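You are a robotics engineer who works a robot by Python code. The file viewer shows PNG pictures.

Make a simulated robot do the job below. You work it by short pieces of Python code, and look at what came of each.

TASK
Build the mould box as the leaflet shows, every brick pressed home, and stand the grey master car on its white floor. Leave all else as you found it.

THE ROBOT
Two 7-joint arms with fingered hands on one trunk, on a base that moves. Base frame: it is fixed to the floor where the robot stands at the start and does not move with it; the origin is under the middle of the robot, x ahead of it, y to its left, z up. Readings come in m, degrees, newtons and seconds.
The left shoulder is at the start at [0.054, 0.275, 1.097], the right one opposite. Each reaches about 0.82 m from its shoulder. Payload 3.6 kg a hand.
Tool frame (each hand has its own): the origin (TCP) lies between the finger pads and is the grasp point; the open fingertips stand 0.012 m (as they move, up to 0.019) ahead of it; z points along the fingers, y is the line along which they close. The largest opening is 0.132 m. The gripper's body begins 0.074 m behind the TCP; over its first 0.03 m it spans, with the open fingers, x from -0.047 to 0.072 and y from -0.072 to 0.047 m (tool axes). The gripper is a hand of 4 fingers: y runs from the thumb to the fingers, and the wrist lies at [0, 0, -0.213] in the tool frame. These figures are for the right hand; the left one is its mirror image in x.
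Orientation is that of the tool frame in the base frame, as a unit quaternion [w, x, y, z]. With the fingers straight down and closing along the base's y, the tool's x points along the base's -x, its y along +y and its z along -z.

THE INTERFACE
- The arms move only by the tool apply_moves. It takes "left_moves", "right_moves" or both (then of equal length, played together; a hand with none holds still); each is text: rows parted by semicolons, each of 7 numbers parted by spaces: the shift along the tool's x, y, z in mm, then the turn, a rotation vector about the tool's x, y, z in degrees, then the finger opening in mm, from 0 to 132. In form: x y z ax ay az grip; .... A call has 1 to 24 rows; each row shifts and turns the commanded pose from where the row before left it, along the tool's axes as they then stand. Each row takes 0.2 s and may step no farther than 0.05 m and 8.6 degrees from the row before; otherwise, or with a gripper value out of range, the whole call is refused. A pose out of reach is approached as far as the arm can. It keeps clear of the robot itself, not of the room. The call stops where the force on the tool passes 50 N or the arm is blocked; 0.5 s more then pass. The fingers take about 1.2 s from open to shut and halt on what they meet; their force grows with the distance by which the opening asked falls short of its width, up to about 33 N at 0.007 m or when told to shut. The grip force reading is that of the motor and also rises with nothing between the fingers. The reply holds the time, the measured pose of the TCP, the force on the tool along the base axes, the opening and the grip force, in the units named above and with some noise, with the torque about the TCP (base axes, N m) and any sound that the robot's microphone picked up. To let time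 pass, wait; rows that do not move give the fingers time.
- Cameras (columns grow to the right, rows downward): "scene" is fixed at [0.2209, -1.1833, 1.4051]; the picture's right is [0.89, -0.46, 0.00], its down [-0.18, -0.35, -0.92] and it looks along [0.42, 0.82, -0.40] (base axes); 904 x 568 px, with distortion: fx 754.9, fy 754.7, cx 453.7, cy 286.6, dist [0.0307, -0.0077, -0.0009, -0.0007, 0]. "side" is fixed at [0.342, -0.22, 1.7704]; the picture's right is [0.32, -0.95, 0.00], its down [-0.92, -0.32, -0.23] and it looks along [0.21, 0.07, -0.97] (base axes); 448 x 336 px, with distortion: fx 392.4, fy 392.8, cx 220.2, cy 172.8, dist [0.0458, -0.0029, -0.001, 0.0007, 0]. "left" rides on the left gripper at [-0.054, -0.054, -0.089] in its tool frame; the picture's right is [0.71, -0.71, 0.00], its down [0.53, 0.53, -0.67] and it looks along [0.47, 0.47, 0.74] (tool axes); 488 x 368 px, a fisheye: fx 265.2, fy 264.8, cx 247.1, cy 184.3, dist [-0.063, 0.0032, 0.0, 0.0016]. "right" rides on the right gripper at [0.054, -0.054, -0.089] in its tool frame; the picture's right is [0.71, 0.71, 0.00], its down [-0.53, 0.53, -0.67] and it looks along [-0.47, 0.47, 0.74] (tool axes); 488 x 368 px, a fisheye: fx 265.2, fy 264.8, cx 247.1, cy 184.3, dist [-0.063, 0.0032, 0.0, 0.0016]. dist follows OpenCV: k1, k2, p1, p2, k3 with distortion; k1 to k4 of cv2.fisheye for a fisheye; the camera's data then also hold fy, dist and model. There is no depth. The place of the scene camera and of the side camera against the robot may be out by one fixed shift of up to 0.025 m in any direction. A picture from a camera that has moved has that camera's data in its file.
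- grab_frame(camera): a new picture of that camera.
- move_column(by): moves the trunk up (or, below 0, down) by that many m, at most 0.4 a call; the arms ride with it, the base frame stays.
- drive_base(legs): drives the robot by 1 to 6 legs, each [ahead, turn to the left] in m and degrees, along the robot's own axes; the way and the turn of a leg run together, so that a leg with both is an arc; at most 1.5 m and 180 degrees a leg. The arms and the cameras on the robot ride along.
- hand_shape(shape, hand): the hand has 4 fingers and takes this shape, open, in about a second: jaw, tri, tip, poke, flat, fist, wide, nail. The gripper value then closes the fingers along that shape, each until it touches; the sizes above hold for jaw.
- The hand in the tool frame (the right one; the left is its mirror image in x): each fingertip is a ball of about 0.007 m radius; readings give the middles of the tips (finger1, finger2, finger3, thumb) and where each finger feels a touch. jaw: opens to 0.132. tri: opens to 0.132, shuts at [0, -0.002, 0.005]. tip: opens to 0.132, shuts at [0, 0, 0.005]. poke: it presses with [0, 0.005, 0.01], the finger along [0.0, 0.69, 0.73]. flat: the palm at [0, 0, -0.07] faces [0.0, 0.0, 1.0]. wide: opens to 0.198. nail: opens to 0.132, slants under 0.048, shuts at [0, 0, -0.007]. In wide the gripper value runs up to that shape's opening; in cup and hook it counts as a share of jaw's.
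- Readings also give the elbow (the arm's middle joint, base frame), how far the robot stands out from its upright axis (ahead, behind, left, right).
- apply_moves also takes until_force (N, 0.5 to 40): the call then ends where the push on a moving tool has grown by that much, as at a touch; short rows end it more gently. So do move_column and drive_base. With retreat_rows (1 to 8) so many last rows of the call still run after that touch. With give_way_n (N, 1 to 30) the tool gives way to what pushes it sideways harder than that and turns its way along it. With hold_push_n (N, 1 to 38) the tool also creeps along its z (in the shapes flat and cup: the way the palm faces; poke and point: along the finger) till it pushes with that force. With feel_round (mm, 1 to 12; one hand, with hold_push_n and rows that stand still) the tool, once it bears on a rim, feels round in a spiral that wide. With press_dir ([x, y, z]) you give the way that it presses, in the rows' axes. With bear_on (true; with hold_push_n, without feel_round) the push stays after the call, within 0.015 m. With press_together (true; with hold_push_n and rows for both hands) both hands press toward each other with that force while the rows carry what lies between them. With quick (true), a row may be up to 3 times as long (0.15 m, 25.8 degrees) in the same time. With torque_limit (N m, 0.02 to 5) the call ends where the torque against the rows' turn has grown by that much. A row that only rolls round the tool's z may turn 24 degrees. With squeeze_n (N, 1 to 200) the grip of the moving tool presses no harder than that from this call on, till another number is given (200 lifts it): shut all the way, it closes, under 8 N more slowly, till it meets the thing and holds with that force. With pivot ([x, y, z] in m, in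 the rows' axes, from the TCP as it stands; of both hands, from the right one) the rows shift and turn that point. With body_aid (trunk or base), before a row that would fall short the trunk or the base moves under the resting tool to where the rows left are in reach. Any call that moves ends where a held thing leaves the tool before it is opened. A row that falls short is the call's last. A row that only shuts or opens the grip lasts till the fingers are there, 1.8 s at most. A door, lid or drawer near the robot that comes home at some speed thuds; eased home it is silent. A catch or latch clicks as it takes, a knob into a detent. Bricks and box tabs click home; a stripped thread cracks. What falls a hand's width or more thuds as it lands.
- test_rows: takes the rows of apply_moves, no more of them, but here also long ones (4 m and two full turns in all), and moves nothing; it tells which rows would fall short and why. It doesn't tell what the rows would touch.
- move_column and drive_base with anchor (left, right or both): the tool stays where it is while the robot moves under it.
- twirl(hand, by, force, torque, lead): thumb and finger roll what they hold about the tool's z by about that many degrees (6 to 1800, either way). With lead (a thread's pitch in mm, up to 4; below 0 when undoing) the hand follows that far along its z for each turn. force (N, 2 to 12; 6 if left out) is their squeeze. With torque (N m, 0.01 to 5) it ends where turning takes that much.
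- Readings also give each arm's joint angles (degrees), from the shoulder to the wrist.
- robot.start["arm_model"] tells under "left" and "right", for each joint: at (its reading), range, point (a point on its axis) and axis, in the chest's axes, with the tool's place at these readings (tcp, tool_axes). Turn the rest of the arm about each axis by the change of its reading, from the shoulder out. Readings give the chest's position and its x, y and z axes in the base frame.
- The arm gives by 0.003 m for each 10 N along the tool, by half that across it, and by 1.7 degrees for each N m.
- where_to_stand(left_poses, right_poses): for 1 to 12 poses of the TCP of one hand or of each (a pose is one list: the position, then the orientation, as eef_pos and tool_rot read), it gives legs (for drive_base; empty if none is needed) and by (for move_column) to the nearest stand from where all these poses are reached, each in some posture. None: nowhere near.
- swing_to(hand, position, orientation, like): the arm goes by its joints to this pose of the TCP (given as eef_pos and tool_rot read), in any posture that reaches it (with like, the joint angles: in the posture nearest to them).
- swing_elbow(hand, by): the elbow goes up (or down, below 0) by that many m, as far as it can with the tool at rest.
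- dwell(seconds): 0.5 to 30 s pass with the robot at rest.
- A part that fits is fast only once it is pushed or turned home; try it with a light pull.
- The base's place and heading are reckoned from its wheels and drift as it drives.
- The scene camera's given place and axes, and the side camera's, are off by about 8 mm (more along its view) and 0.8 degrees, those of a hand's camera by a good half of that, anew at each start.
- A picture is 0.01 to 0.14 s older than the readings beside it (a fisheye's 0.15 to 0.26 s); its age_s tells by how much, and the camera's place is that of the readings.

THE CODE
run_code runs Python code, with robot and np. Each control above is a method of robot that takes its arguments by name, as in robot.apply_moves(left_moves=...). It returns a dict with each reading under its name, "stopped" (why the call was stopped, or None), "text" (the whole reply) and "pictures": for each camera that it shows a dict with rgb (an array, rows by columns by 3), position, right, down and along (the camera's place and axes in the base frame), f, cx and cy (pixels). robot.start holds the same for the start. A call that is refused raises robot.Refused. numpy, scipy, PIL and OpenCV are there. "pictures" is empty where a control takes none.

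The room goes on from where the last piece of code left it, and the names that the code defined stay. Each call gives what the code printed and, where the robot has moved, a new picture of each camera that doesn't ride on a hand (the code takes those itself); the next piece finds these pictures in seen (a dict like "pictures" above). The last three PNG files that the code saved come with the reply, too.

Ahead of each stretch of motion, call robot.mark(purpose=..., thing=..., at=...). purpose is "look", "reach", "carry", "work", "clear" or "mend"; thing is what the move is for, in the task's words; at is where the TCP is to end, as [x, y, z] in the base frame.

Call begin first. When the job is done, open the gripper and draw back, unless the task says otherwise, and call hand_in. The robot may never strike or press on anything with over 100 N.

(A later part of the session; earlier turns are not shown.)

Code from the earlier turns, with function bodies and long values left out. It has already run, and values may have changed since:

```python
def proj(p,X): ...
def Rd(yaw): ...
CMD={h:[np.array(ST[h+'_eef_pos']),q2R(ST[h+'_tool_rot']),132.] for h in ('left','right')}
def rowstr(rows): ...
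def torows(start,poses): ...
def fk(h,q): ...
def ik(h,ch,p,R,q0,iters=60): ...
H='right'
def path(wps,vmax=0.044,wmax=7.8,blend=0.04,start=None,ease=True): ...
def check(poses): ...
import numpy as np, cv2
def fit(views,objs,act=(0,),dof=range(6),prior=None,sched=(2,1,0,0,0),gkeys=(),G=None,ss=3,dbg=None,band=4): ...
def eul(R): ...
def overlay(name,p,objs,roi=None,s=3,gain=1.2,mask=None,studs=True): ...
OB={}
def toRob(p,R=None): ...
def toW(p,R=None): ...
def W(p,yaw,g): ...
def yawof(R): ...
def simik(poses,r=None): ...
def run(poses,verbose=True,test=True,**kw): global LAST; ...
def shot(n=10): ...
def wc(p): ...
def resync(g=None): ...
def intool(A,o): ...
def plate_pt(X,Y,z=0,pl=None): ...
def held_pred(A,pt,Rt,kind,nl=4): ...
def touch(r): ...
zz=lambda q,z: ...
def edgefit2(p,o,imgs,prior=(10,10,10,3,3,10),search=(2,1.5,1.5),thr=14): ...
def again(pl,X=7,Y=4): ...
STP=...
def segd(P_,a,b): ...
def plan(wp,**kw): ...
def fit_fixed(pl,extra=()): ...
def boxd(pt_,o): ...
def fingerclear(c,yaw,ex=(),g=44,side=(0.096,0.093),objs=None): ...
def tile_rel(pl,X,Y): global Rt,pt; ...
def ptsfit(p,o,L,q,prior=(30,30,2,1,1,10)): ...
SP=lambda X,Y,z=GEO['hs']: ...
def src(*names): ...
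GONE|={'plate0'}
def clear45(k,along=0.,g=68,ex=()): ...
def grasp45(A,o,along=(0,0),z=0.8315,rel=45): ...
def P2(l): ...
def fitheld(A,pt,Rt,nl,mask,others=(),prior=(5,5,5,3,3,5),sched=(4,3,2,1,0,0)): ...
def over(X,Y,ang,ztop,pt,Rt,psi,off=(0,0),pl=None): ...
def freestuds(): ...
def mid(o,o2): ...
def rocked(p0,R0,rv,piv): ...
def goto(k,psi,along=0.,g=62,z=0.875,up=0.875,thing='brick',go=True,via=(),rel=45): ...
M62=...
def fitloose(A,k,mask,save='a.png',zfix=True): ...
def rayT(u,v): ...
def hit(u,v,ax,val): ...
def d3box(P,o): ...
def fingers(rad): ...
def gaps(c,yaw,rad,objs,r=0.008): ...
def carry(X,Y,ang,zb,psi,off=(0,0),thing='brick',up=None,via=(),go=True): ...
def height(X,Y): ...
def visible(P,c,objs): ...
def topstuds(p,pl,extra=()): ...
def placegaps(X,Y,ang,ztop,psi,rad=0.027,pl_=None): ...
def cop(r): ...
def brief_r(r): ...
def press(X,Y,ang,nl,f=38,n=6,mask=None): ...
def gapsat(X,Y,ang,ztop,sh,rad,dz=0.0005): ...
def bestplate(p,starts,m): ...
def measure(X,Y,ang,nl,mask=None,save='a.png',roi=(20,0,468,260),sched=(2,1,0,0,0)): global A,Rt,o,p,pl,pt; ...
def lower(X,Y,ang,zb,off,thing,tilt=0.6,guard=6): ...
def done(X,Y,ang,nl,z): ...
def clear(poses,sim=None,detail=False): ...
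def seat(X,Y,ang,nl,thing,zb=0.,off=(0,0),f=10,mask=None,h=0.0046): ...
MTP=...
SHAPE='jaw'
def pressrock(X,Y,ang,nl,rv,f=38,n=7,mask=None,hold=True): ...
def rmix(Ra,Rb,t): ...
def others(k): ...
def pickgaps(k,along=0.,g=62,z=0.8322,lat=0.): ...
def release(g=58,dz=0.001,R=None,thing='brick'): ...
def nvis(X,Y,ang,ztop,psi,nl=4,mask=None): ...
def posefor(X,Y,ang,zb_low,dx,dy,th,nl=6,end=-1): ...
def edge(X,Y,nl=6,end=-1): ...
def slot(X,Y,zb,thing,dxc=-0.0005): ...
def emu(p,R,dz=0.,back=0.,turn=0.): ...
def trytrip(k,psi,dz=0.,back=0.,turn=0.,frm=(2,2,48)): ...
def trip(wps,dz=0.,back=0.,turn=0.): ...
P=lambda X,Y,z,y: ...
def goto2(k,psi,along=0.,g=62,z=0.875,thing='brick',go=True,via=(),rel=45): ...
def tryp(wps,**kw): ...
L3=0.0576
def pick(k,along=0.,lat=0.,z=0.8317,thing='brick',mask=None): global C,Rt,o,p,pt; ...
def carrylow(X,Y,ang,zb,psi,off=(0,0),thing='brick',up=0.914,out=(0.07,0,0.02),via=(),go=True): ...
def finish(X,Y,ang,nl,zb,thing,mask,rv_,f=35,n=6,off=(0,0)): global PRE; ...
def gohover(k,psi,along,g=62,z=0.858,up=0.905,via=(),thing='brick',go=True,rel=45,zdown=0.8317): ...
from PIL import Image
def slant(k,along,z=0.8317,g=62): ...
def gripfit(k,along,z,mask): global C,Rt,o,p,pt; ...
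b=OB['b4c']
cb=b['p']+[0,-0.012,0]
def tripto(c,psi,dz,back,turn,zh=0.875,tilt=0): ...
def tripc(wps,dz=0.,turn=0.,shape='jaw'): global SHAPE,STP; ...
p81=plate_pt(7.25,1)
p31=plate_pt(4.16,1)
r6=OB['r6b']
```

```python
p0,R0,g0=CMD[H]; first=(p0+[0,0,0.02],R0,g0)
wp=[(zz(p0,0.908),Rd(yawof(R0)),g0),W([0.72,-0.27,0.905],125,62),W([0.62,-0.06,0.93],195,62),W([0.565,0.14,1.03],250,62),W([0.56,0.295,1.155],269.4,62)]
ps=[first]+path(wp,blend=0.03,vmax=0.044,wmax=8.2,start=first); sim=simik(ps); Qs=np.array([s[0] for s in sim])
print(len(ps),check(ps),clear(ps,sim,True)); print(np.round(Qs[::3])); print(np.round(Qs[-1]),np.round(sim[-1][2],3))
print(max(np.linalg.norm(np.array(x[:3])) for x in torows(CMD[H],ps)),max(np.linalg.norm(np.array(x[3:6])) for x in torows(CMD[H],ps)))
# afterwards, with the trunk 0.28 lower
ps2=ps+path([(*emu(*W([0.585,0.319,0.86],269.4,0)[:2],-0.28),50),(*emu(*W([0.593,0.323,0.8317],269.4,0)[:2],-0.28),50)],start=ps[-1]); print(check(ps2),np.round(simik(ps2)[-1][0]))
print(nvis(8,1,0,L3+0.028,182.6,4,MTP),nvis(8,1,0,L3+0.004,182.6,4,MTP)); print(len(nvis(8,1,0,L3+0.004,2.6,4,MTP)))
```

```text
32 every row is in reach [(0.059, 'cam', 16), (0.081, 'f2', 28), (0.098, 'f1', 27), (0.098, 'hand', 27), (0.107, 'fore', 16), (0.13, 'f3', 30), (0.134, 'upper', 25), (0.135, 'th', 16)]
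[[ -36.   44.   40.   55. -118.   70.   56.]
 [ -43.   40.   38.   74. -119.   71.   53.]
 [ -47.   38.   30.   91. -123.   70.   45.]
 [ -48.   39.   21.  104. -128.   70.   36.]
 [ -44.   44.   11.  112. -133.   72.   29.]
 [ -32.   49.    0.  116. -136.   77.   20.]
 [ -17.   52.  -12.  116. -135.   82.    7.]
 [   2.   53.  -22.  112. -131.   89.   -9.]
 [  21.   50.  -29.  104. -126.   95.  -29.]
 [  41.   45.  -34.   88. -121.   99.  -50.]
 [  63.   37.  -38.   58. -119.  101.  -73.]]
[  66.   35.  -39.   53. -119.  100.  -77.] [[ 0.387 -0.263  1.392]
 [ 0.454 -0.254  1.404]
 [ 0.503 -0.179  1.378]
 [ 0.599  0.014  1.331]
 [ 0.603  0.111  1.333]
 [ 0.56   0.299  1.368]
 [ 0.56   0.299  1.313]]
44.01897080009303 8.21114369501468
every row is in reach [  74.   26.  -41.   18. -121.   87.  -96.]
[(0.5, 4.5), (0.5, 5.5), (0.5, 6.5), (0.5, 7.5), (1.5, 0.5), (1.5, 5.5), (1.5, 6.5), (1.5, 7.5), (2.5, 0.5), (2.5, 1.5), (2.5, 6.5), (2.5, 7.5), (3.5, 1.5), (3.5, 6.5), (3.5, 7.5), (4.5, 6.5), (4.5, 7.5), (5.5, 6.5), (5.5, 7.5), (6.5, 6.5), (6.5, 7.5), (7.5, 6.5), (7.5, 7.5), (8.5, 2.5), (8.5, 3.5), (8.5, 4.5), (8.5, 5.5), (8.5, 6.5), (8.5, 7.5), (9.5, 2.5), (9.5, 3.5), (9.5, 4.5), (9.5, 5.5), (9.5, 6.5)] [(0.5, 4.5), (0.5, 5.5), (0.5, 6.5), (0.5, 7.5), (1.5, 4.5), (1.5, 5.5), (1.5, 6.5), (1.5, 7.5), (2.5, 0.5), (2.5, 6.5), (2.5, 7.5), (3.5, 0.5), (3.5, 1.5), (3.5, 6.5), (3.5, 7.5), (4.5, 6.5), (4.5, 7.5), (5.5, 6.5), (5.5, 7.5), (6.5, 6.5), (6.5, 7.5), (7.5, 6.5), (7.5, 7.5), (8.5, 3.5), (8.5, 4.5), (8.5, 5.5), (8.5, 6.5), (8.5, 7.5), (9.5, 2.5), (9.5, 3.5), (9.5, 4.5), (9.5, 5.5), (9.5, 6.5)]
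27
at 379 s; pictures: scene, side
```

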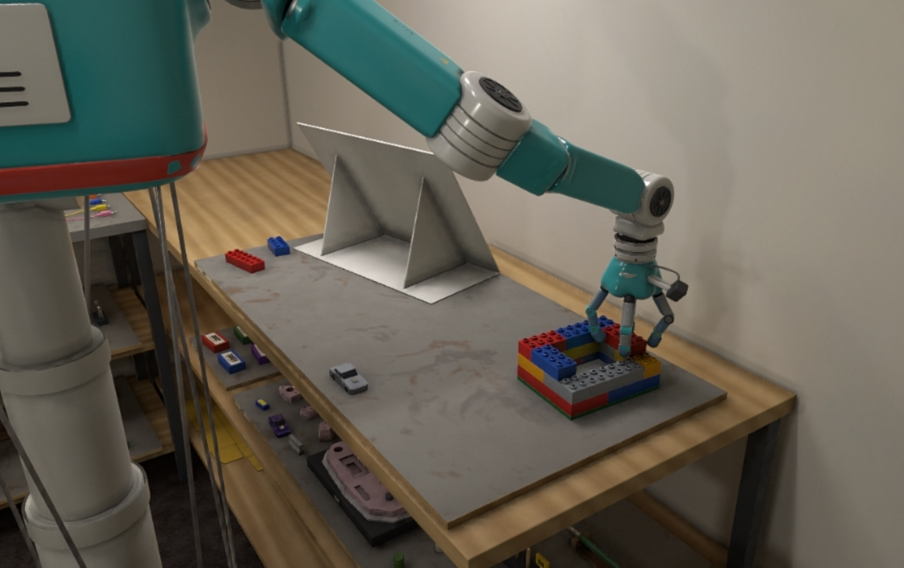

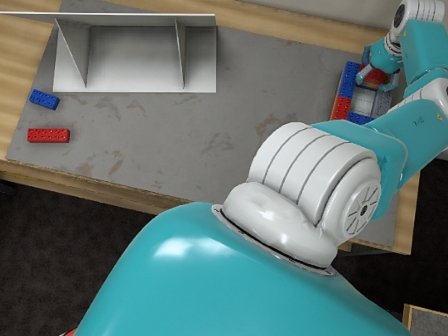

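```python
robot.mark(purpose='reach',thing='blue 2x4 brick',at=list(map(float,toRob([0.591,0.319,0.8317]))))
r=run(ps); print(r['short'])
Bh=shot(6); p=wc(Bh); overlay('a.png',p,[OB['b4c'],OB['r6b']],s=2)
uv=proj(p,STP); im=Image.fromarray(np.clip(p['rgb'],0,255).astype(np.uint8)).resize((976,736),Image.LANCZOS); a=np.array(im)
for u,v in uv:
    if 0<=u<488 and 0<=v<368: cv2.circle(a,(int(u*2+1),int(v*2+1)),1,(255,0,255),-1)
Image.fromarray(a).save('b.png')
```

```text
{'stopped': None, 'time': 386.4, 'right_eef_pos': [0.5601, 0.2992, 1.1548], 'right_tool_rot': [0.002, 0.705, 0.709, 0.0], 'right_wrist_force': [-0.7, -0.7, -0.3], 'right_wrist_torque': [-0.03, -0.02, 0.02], 'right_opening': 0.0614, 'right_grip_force': 0.0, 'right_joint angles': [66.5, 35.8, -40.0, 53.2, -118.0, 99.9, -76.9], 'right_elbow': [0.6012, 0.0142, 1.3301], 'robot x, y, heading': [0.1718, -0.251, 81.8]}
["right joints allow a turn about the tool's z of: [260.0, -90.0]", 'stops so far: 1']
False
at 386 s; pictures: scene, side, a.png, b.png
```

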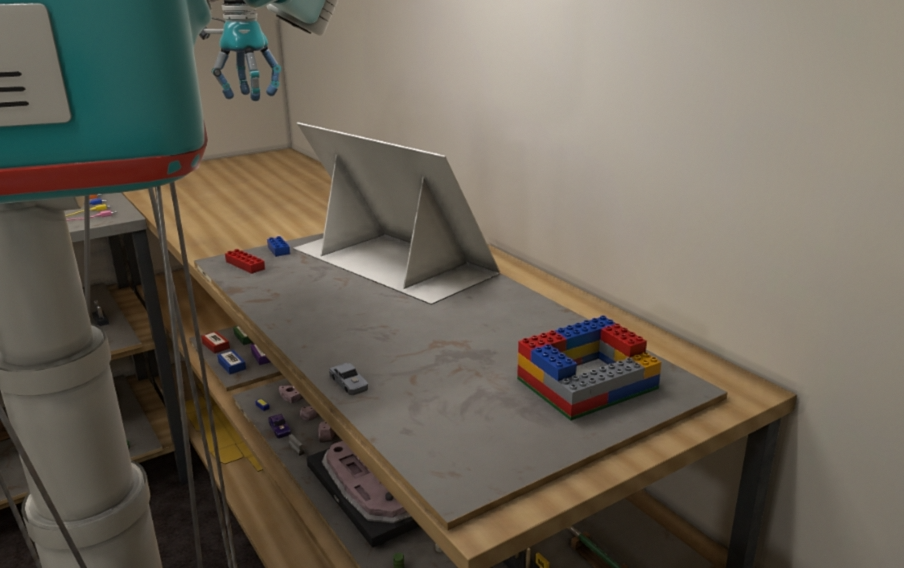

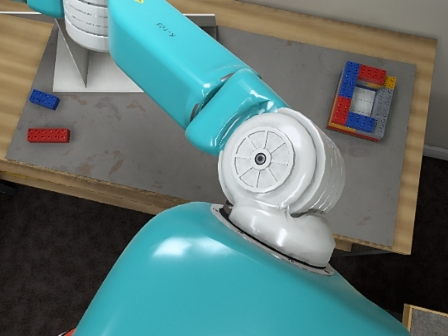

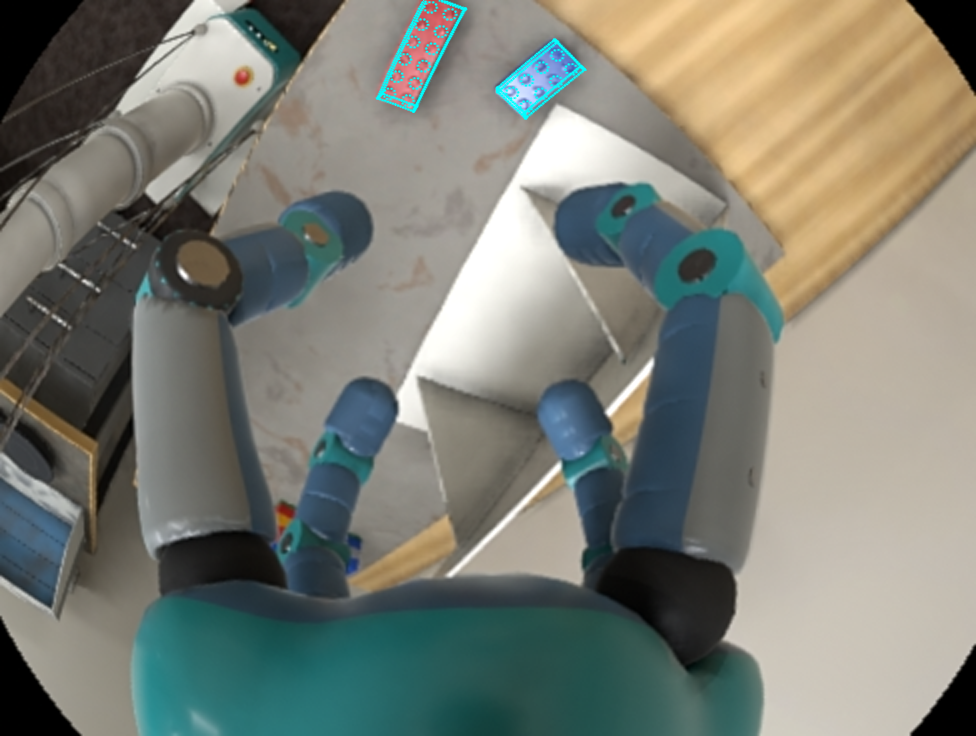

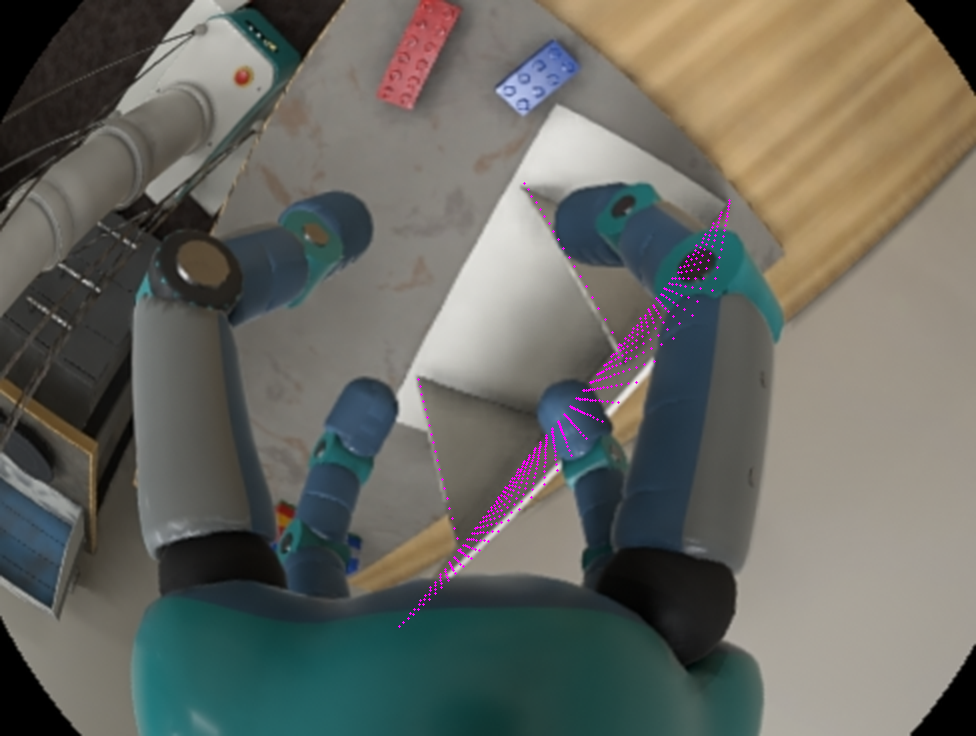

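```python
S0=STP; res=[]
for dz in np.arange(0,0.281,0.02):
    STP=S0+[0,0,dz]; res.append(clear([tuple(CMD[H])])[0])
STP=S0; print(min(res))
if min(res)[0]>0.02:
    r=robot.move_column(by=-0.28); LAST=r; print(r['stopped'],r['right_eef_pos'],r['chest position'],r['right_wrist_force'],r['right_elbow']); print(resync(62),CMD[H][0])
    A=shot(); o=OB['b4c']=fitloose(A,'b4c',M62); OB['r6b']=fitloose(A,'r6b',M62,save='b.png')
```

```text
(0.04, 'f2', 0)
None [0.5604, 0.2991, 0.8745] [0.174, -0.2407, 1.1102] [0.6, -0.7, -0.3] [0.6275, 0.0136, 1.09]
0.0005058451620311488 [0.5606 0.2982 0.8745]
b4c [0.5894 0.3273 0.83  ] [  0.    0.  -90.9] shift [-1.2 -3.2  1.3] last [-0.02  0.01  0.04  0.    0.   -0.  ] [11.2]
r6b [0.5054 0.2777 0.8311] [  0.    0.  -71.1] shift [-1.1 -3.7  1.9] last [-0.01 -0.02 -0.03  0.    0.    0.  ] [19.3]
at 390 s; pictures: scene, side, a.png, b.png
```

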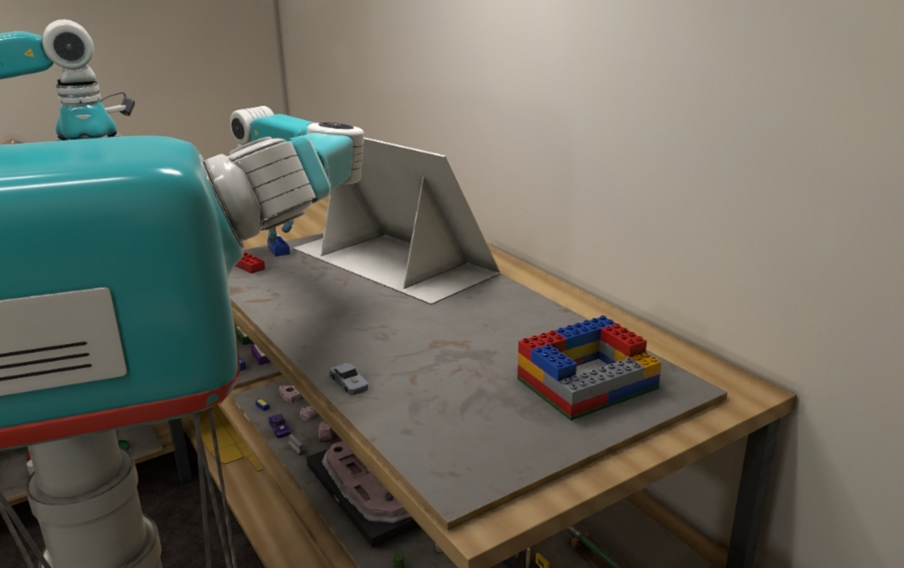

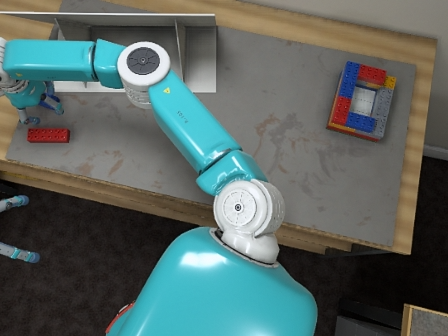

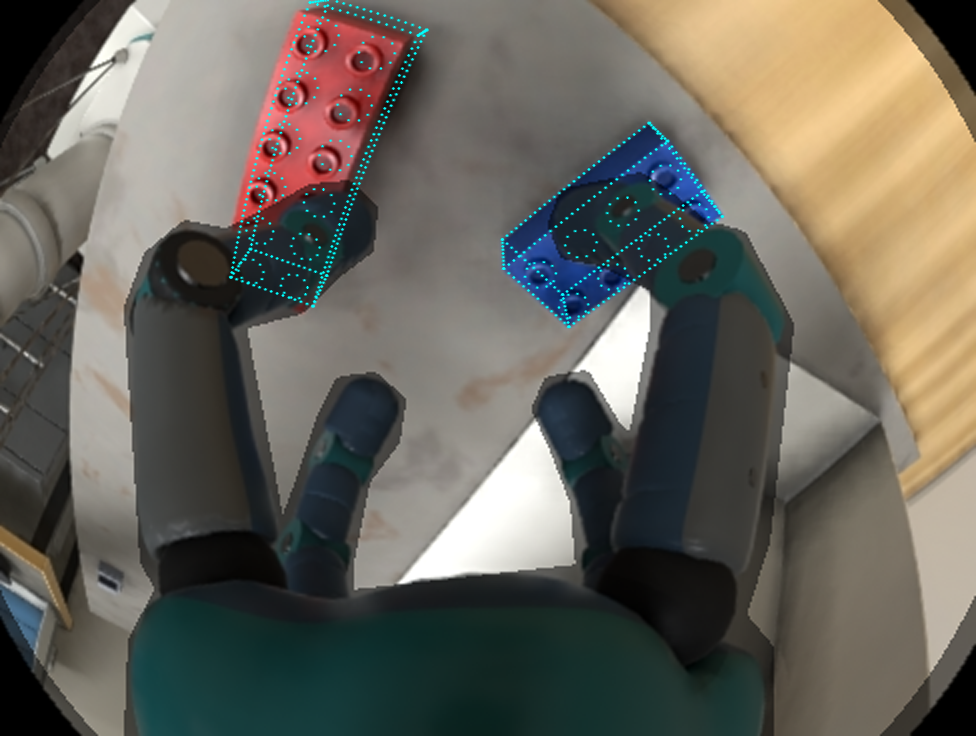

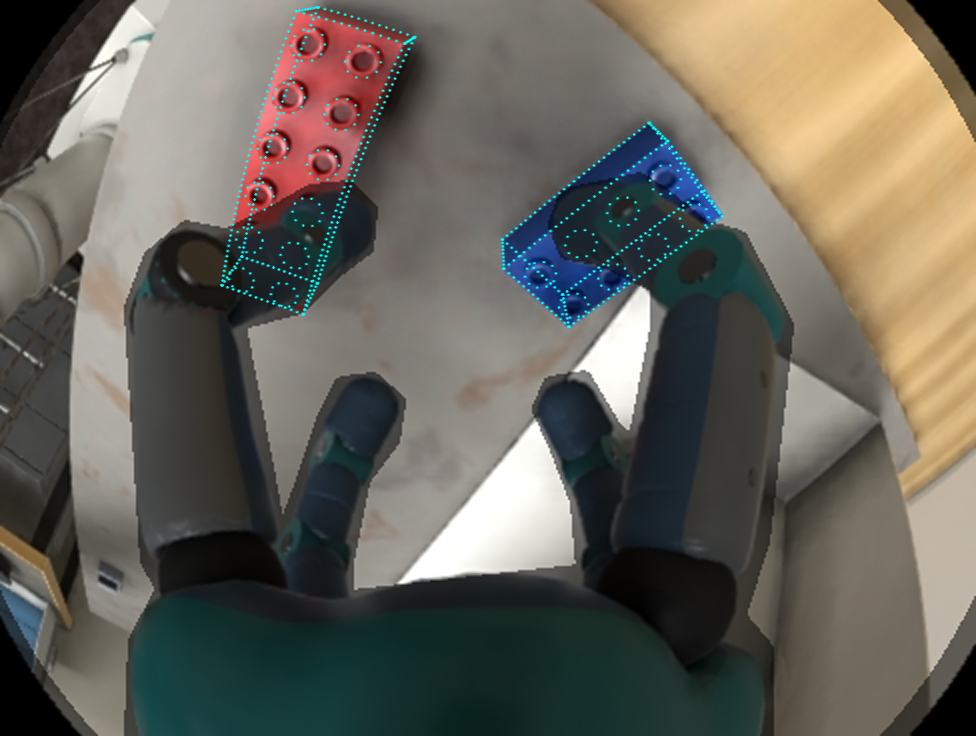

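```python
o=OB['b4c']; q,R=grasp45(A,o,o['R'].apply([0.012,0,0])[:2],0.8320,rel=0); print(q,yawof(R),toW(q))
SHAPE='tip'; print('open',clear([(CMD[H][0],CMD[H][1],132)]))
p0=CMD[H][0]; st=(p0,CMD[H][1],132)
psA=[(p0+(q-p0)*[f,f,0]+[0,0,dz],R,g) for f,dz,g in ((0.15,-0.001,100),(0.45,-0.004,70),(0.8,-0.010,52),(1,-0.018,48),(1,-0.020,48))]
psB=[(zz(q,z_),R,48) for z_ in (0.845,0.836,0.832)]
print(check(psA+psB),clear(psA+psB,None,True),np.round(simik(psA+psB)[-1][0])); SHAPE='jaw'
```

```text
[0.5878 0.3202 0.832 ] -90.26442279913142 [0.5879 0.3162 0.832 ]
open [(0.041, 'f2', 0), (0.044, 'fore', 0), (0.052, 'hand', 0)]
every row is in reach [(0.011, 'fore', 3), (0.019, 'hand', 3), (0.052, 'f2', 0), (0.068, 'f3', 7), (0.068, 'upper', 0), (0.087, 'cam', 7), (0.108, 'th', 7), (0.137, 'f1', 3)] [  74.   38.  -62.   41. -101.   86.  -82.]
at 390 s; pictures: scene, side
```

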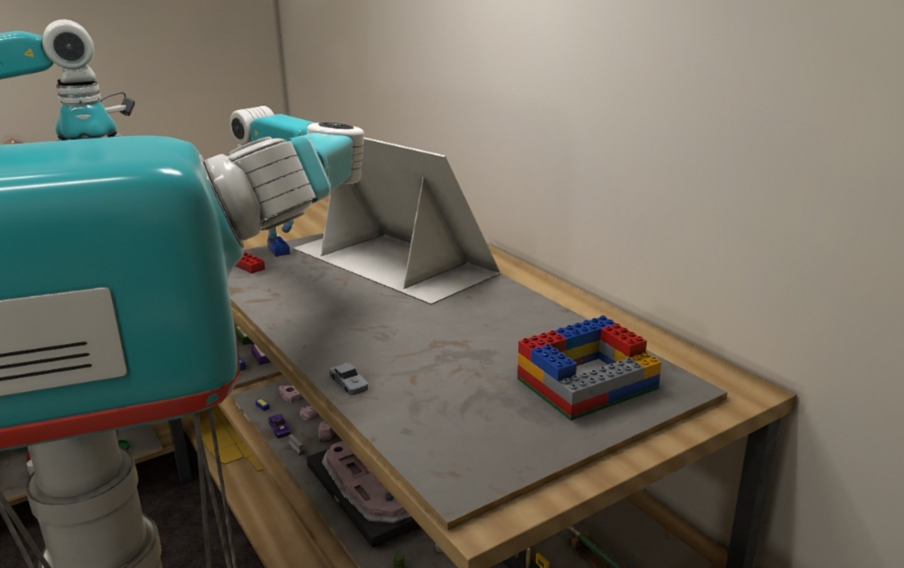

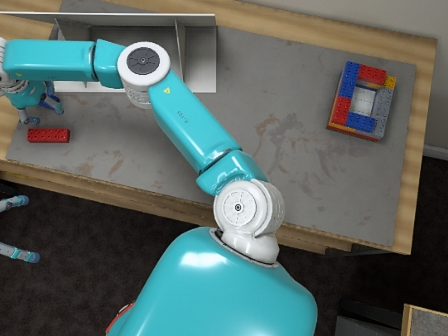

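```python
q,R=grasp45(A,o,o['R'].apply([0.0123,0,0])[:2],0.8320,rel=0)
robot.mark(purpose='reach',thing='blue 2x4 brick',at=list(map(float,q)))
LAST=robot.hand_shape(shape='tip',hand='right'); SHAPE='tip'; CMD[H][2]=132; p0=CMD[H][0]
psA=[(p0+(q-p0)*[f,f,0]+[0,0,dz],R,g) for f,dz,g in ((0.15,-0.001,100),(0.45,-0.004,70),(0.8,-0.010,52),(1,-0.017,48),(1,-0.023,48))]
psB=[(zz(q,z_),R,48) for z_ in (0.842,0.835,0.832)]
r=run(psA+psB,verbose=False); print(r['short'],r['right_eef_pos'],r['right_wrist_force'],r['right_opening'],r['right_fingertips'],touch(r))
B=shot(6); p=wc(B); os_,inf=fit([(p,MTP)],[o],act=(0,),dof=(0,1,5),sched=(4,3,2,1,0,0)); pt,Rt=intool(B,os_[0]); print(np.round(pt*1e3,1),inf['err']); overlay('a.png',p,os_,s=2,mask=MTP)
```

```text
False [0.5879, 0.3201, 0.8322] [-0.4, -0.6, 0.3] 0.0448 [[0.0934, 0.0003, -0.0082], [0.0002, 0.0245, 0.0044], [-0.0959, 0.0001, -0.0092], [0.0003, -0.0276, 0.0037]] []
[13.4 -2.7  0.4] [14.2]
at 393 s; pictures: scene, side, a.png
```

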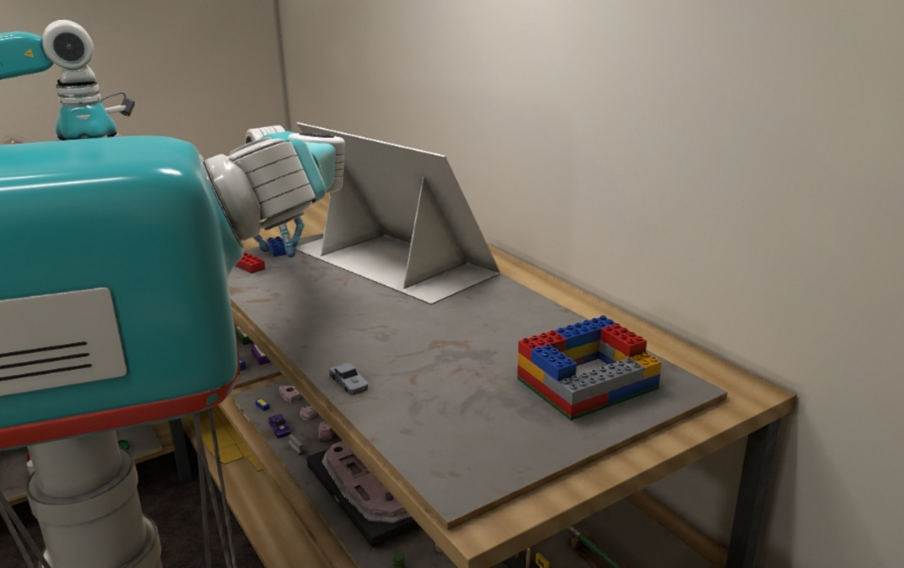

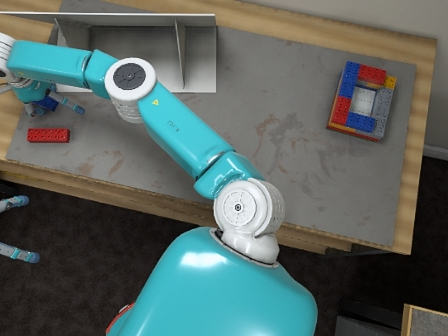

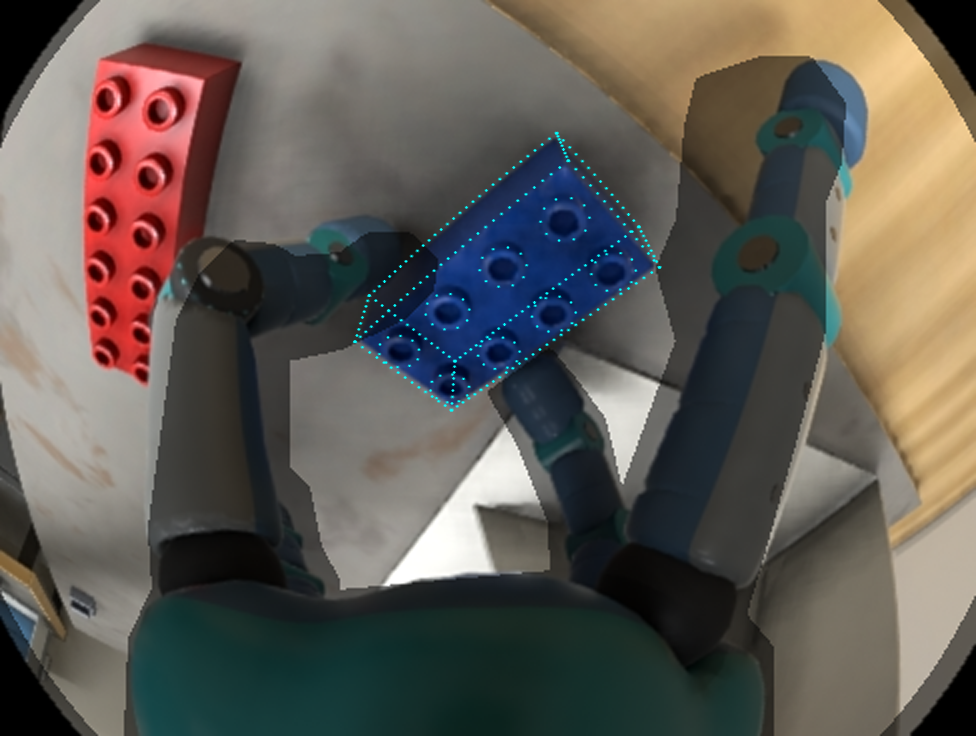

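```python
q=CMD[H][0]+CMD[H][1].apply([0.0012,-0.002,0]); R=CMD[H][1]
r=run([(q,R,40),(q,R,0)],verbose=False); print(r['short'],r['right_eef_pos'],r['right_wrist_force'],r['right_opening'],r['right_grip_force'],r['right_fingertips'],touch(r))
C=shot(8); p=wc(C); o_=held_pred(C,np.array([0.0122,0,0.0004]),Rt,'brick',4)
os_,inf=fit([(p,MTP)],[o_],act=(0,),dof=(0,1,5),sched=(4,3,2,1,0)); os_,inf=fit([(p,MTP)],os_,act=(0,),prior=(3,3,3,1,1,3),sched=(1,0,0,0))
o=os_[0]; pt,Rt=intool(C,o); print(np.round(pt*1e3,1),np.round(eul(Rt),1),inf['err']); overlay('a.png',p,os_,s=2,mask=MTP); GONE.add('b4c')
# which trunk height for the rest
for dz in (0.12,0.15,0.18):
    for psi,al in ((154,0.0185),(64,0.0185)):
        r6=OB['r6b']; c6=r6['p']+r6['R'].apply([al,0,0]); ps=path([(*emu(*W(c_,y_,0)[:2],dz),62) for c_,y_ in ((zz(c6,0.875),psi+90),(zz(c6,0.875),psi),(zz(c6,0.8317),psi))]); print(dz,psi,check(ps)[:90],np.round(simik(ps)[-1][0]))
```

```text
False [0.5863, 0.3218, 0.8327] [0.3, 0.8, 1.9] 0.0298 32.9 [[0.0932, -0.0006, -0.0059], [-0.0004, 0.0187, 0.0036], [-0.0916, -0.0001, -0.0066], [-0.0002, -0.0174, 0.0036]] ['right_touch: [-, [0.0005, 0.0169, 0.0043], -, [0.0, -0.0153, 0.0042]]']
[11.   0.5  2.5] [ 179.3   -0.1 -178.4] [11.4]
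0.12 154 every row is in reach [  58.   35.  -58.   61. -114.   80.   50.]
0.12 64 every row is in reach [  55.   33.  -50.   61. -120.   83.  138.]
0.15 154 every row is in reach [  56.   32.  -58.   56. -115.   77.   48.]
0.15 64 every row is in reach [  54.   30.  -51.   55. -121.   80.  136.]
0.18 154 every row is in reach [  55.   29.  -58.   49. -116.   73.   44.]
0.18 64 every row is in reach [  53.   27.  -51.   49. -122.   76.  133.]
at 395 s; pictures: scene, side, a.png
```

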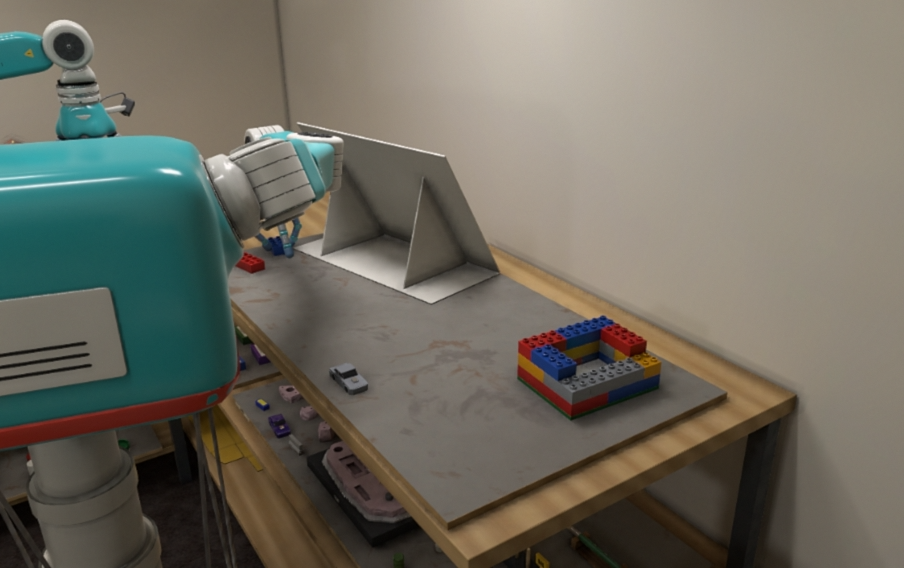

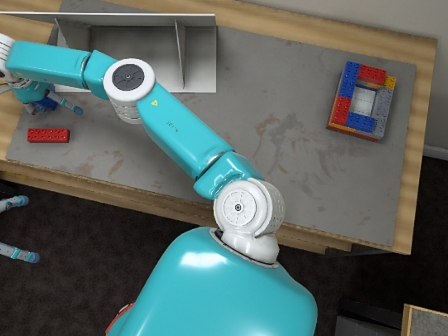

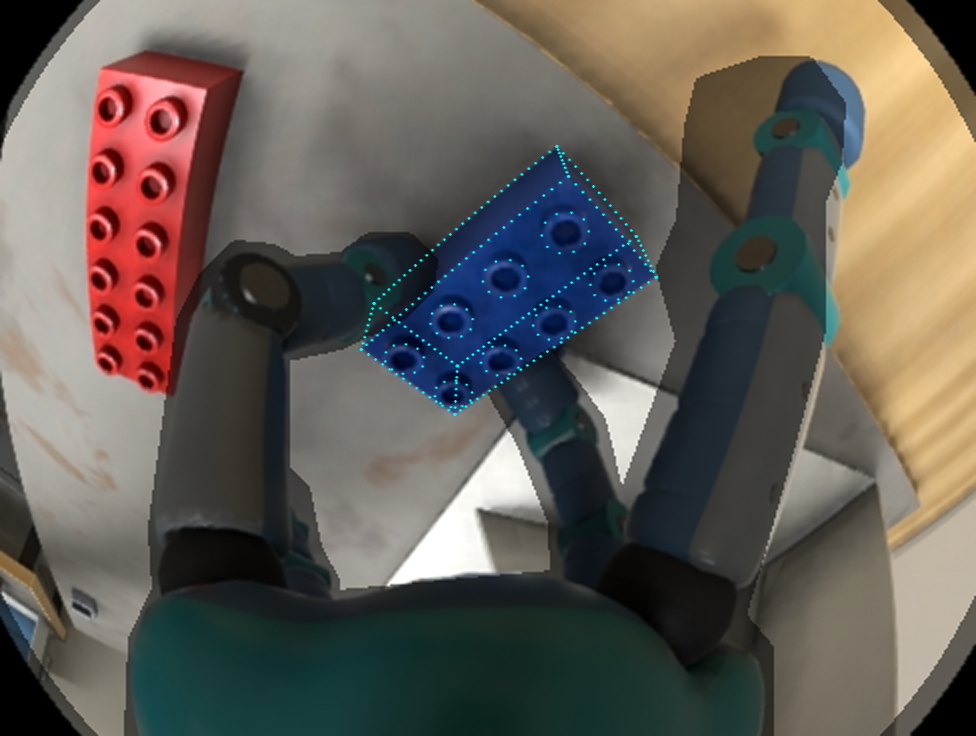

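```python
p0,R0,_=CMD[H]; robot.mark(purpose='carry',thing='blue 2x4 brick',at=list(map(float,toRob(plate_pt(7.3,1,L3)))))
r=run([(p0+d,R0,0) for d in ([-0.001,-0.001,0.008],[-0.010,-0.009,0.02],[-0.022,-0.02,0.028])],verbose=False); print(r['short'],r['right_eef_pos'],r['right_wrist_force'],r['right_opening'],r['right_grip_force'],r['right_fingertips'],touch(r))
C=shot(8); p=wc(C); o_=held_pred(C,pt,Rt,'brick',4)
os_,inf=fit([(p,MTP)],[o_],act=(0,),prior=(3,3,3,3,3,3),sched=(2,1,0,0,0)); o=os_[0]; pt,Rt=intool(C,o); print(np.round(pt*1e3,1),np.round(eul(Rt),1),inf['err']); overlay('a.png',p,os_,s=2,mask=MTP)
```

```text
False [0.5654, 0.302, 0.8605] [0.6, -0.1, -0.8] 0.0299 32.8 [[0.0802, -0.0008, 0.002], [-0.0004, 0.0187, 0.0036], [-0.082, 0.0006, 0.0005], [-0.0003, -0.018, 0.0024]] ['right_touch: [-, [-0.0002, 0.017, 0.0041], -, [-0.0005, -0.0154, 0.0055]]']
[11.1  1.3  1.2] [ 178.4    0.7 -178.7] [12.0]
at 396 s; pictures: scene, side, a.png
```

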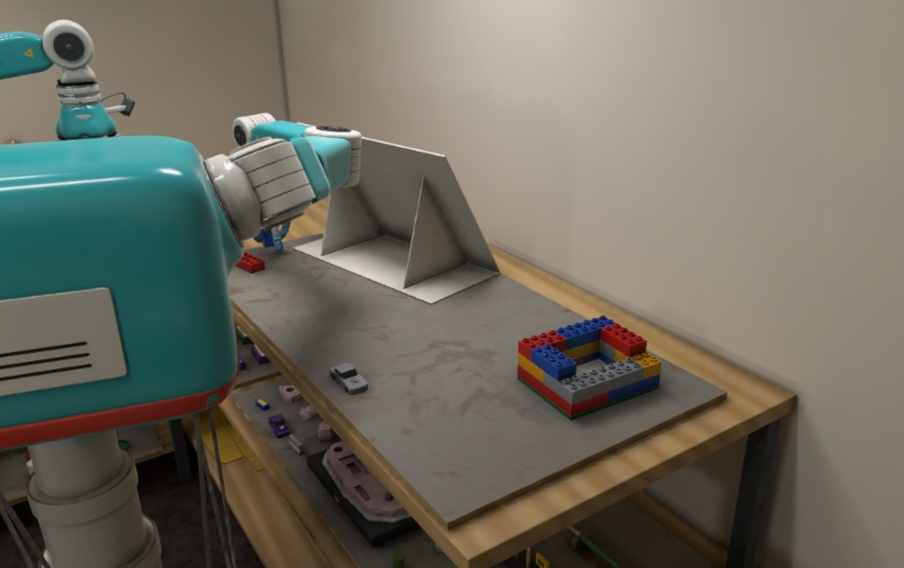

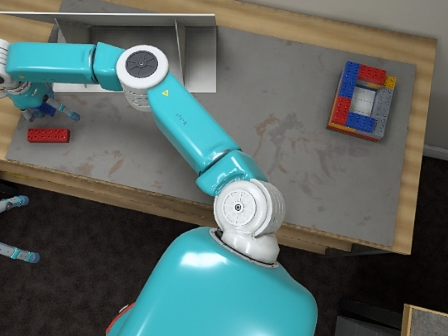

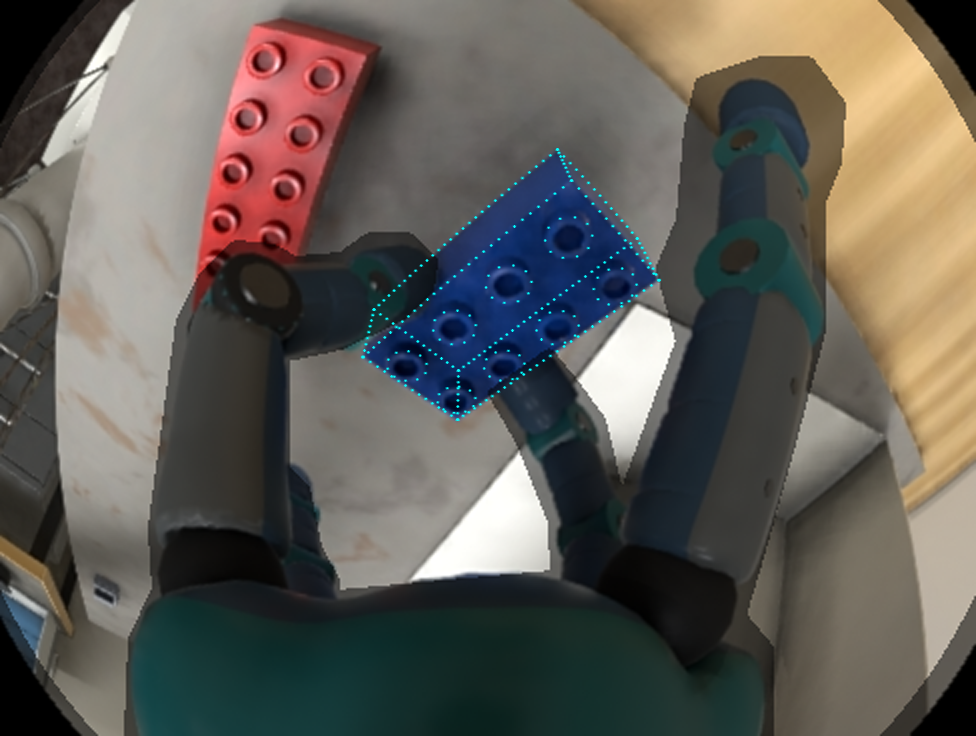

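```python
S0=STP; res=[]
for dz in np.arange(0,0.181,0.02):
    STP=S0-[0,0,dz]; res.append(clear([tuple(CMD[H])])[0])
STP=S0; print(min(res))
if min(res)[0]>0.02:
    r=robot.move_column(by=0.18); LAST=r; print(r['stopped'],r['right_eef_pos'],r['chest position'],r['right_opening'],r['right_grip_force'],r['right_elbow']); print(resync(0),CMD[H][0])
    pl=OB['plate']; q,R=over(8,1,0,L3+0.009+0.0192,pt,Rt,182.6,(0,-0.0013)); print(toW(q),yawof(R))
    ps=plan([W([0.565,0.15,0.97],262,0),W([0.63,-0.10,0.92],236,0),W([0.74,-0.33,0.918],208,0),(zz(q,0.918),R,0),(q,R,0)],blend=0.025,vmax=0.042)
    print(np.round([s[0] for s in simik(ps)][::3]))
```

```text
(0.035, 'f2', 0)
None [0.5634, 0.3022, 1.0377] [0.1723, -0.2496, 1.2901] 0.0299 32.8 [0.6121, 0.0155, 1.2774]
0.00045196534803557787 [0.5643 0.3015 1.04  ]
[ 0.8769 -0.4752  0.9038] -175.34971634425597
23 rows; every row is in reach ; stand [(0.041, 'f2', 0), (0.056, 'hand', 0), (0.077, 'f1', 10)] ; joints [   9.   45. -127.   59. -146.  -38.  -70.] [ 74. 120. -70. 135. -93.  85.  30.] end [   9.  102. -127.   77. -131.  -38.   30.] err 0.0002
[[  74.   45.  -70.   59.  -93.   85.  -70.]
 [  62.   62.  -71.   93.  -97.   77.  -48.]
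 [  50.   78.  -72.  116. -103.   69.  -31.]
 [  36.   94.  -75.  130. -113.   55.  -16.]
 [  22.  110.  -82.  135. -124.   35.   -6.]
 [  15.  119.  -97.  128. -139.   12.    8.]
 [  19.  118. -117.  109. -143.  -10.   18.]
 [  11.  105. -126.   80. -134.  -36.   29.]]
at 399 s; pictures: scene, side
```

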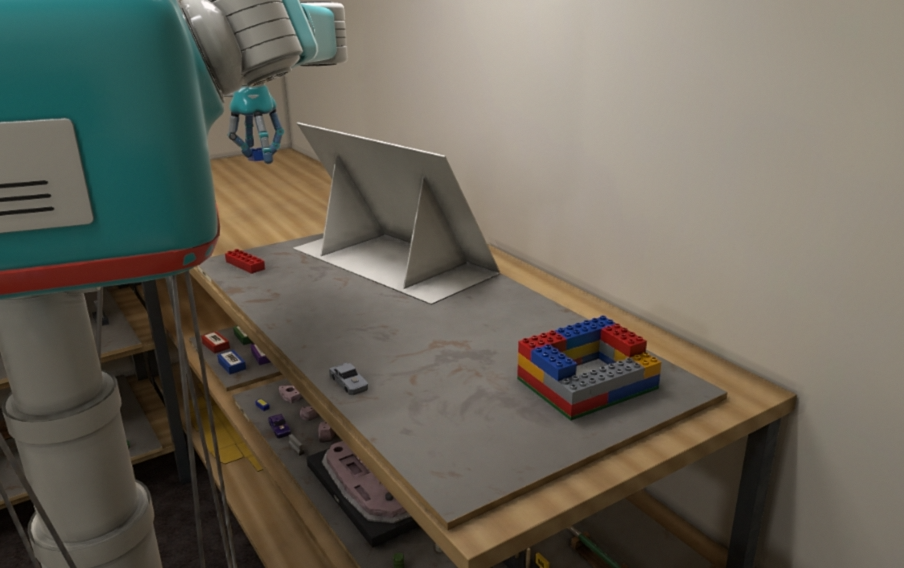

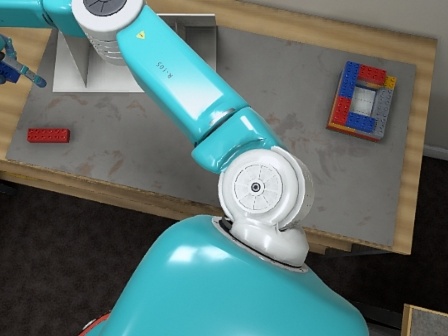

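```python
print(LAST['right_joint angles'],LAST['right_elbow'])
print(robot.test_rows(right_moves=rowstr(torows(CMD[H],ps)))['text'])
```

```text
[76.0, 42.1, -70.2, 51.8, -93.0, 85.6, -74.0] [0.6121, 0.0155, 1.2774]
every row is in reach
right fingertips at the last pose, as now bent (base frame): [[0.961, -0.461, 0.9], [0.888, -0.487, 0.9], [0.811, -0.473, 0.901], [0.885, -0.449, 0.9]]
at 399 s; pictures: scene, side
```

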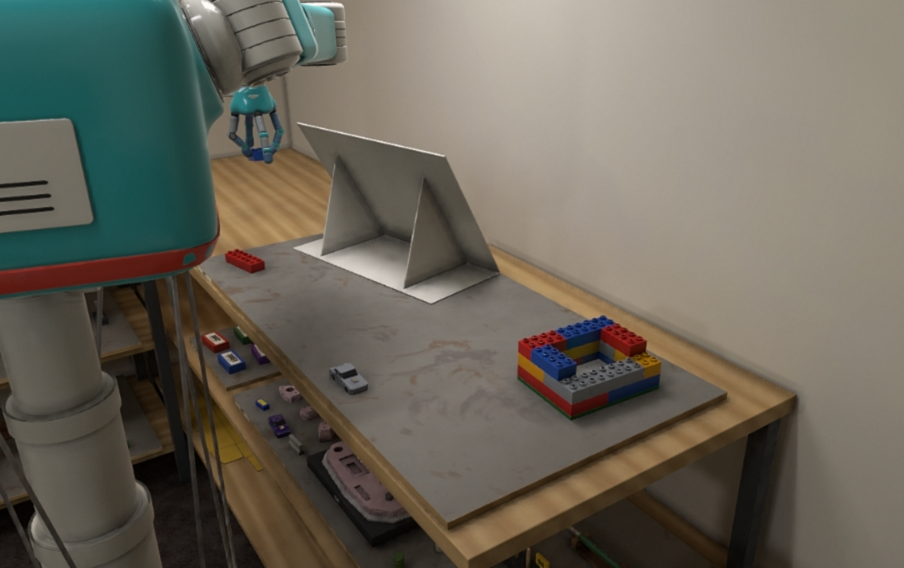

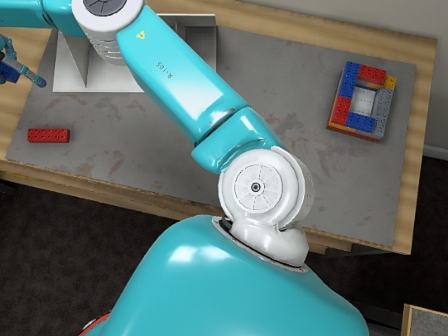

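```python
def elbowsim(dz,r=None):
    r=r or LAST; ch=(np.array(r['chest position']),np.array(r['chest axes']).T); qq=np.array(r['right_joint angles'],float)
    p_,R_,_=CMD[H]; qq,e,pts=ik('right',ch,p_,R_,qq); z0=pts[3][2]
    for i in range(400):
        if abs(pts[3][2]-z0)>=abs(dz): break
        tp,tR,pp,axs=fk('right',qq); J=np.vstack([np.cross(axs,tp-pp).T,0.3*axs.T]); n=np.linalg.svd(J)[2][-1]
        a=ik('right',ch,p_,R_,qq+n); b=ik('right',ch,p_,R_,qq-n); qq,e,pts=(a if (a[2][3][2]-b[2][3][2])*dz>0 else b)
    return dict(r,**{'right_joint angles':qq}),pts[3]
for dz in (-0.04,-0.06,-0.08,-0.10):
    r_,el=elbowsim(dz); sim=simik(ps,r_); print(dz,np.round(r_['right_joint angles']),np.round(el,3),'->',np.round(sim[-1][0]),np.round(sim[-1][2][3],3),'maxJ2',max(s[0][1] for s in sim).round(),clear(ps,sim))
```

```text
-0.04 [  68.   37.  -47.   51. -113.   95.  -77.] [0.603 0.015 1.237] -> [  21.  100. -143.   76. -126.  -40.   27.] [ 0.764 -0.309  1.326] maxJ2 121.0 [(0.041, 'f2', 0), (0.056, 'hand', 0), (0.077, 'f1', 10)]
-0.06 [  65.   33.  -34.   51. -125.  100.  -79.] [0.592 0.016 1.217] -> [ -57.   43.   49.   77. -107.   77.  -76.] [ 0.615 -0.531  1.191] maxJ2 63.0 [(0.041, 'f2', 0), (0.056, 'hand', 0), (0.076, 'upper', 4)]
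-0.08 [  62.   27.  -19.   51. -140.  106.  -84.] [0.572 0.018 1.197] -> [ -55.   42.   51.   77. -110.   79.  -77.] [ 0.612 -0.528  1.181] maxJ2 47.0 [(0.041, 'f2', 0), (0.056, 'hand', 0), (0.077, 'f1', 10)]
-0.1 [  60.   18.    2.   50. -164.  110.  -94.] [0.536 0.023 1.179] -> [ -55.   42.   51.   77. -110.   79.  -77.] [ 0.611 -0.528  1.18 ] maxJ2 47.0 [(0.041, 'f2', 0), (0.056, 'hand', 0), (0.077, 'f1', 10)]
at 399 s; pictures: none, as the robot has not moved
```

```python
r=robot.swing_elbow(hand='right',by=-0.072); LAST=r; print(r['stopped'],r['right_eef_pos'],r['right_joint angles'],r['right_elbow'],r['right_opening'],r['right_grip_force']); print(resync(0),CMD[H][0])
ps=plan([W([0.565,0.15,0.97],262,0),W([0.63,-0.10,0.92],236,0),W([0.74,-0.33,0.918],208,0),(zz(q,0.918),R,0),(q,R,0)],blend=0.025,vmax=0.042)
Qs=np.array([s[0] for s in simik(ps)])
if Qs[:,1].max()<62 and check(ps)=='every row is in reach':
    r=run(ps); print(r['right_fingertips'],touch(r)); measure(8,1,0,4,MTP,roi=(20,0,468,300))
```

```text
None [0.5647, 0.302, 1.04] [63.1, 30.9, -28.4, 51.1, -130.0, 102.6, -80.7] [0.5866, 0.017, 1.2097] 0.0301 33.5
0.0005779183548061813 [0.5643 0.3017 1.0405]
23 rows; every row is in reach ; stand [(0.041, 'f2', 0), (0.056, 'hand', 0), (0.077, 'f1', 10)] ; joints [ -63.   33.  -28.   58. -130.   76.  -77.] [  59.   52.   49.  132. -107.  109.  -42.] end [ -57.   43.   48.   76. -107.   76.  -76.] err 0.0002
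{'stopped': None, 'time': 405.2, 'right_eef_pos': [0.8883, -0.4683, 0.9045], 'right_tool_rot': [0.0, 0.999, 0.04, 0.002], 'right_wrist_force': [-0.4, 0.6, 0.0], 'right_wrist_torque': [-0.02, 0.04, 0.0], 'right_opening': 0.0302, 'right_grip_force': 33.0, 'right_joint angles': [-49.2, 37.5, 58.8, 76.9, -118.6, 86.1, -79.9], 'right_elbow': [0.6019, -0.5142, 1.1511], 'robot x, y, heading': [0.1718, -0.2509, 81.8]}
["right joints allow a turn about the tool's z of: [280.0, -90.0]", 'stops so far: 1']
[[0.0745, -0.0005, 0.004], [-0.0004, 0.0187, 0.0036], [-0.0749, 0.0005, 0.0046], [0.0005, -0.0186, 0.0036]] ['right_touch: [-, [0.0, 0.0172, 0.0043], -, [0.0001, -0.0153, 0.0034]]']
plate [ 0.8351 -0.4283  0.8164] [-0.04 -0.23  2.12] n 32 med 0.16 | held [12.1  0.7  4.4] err [15.9]
rel [ 5.14 -0.9  81.83  0.15 11.31  1.16] [ 6.07  0.17 83.97  0.3  10.69  1.51] 8 0.11
at 405 s; pictures: scene, side, a.png
```

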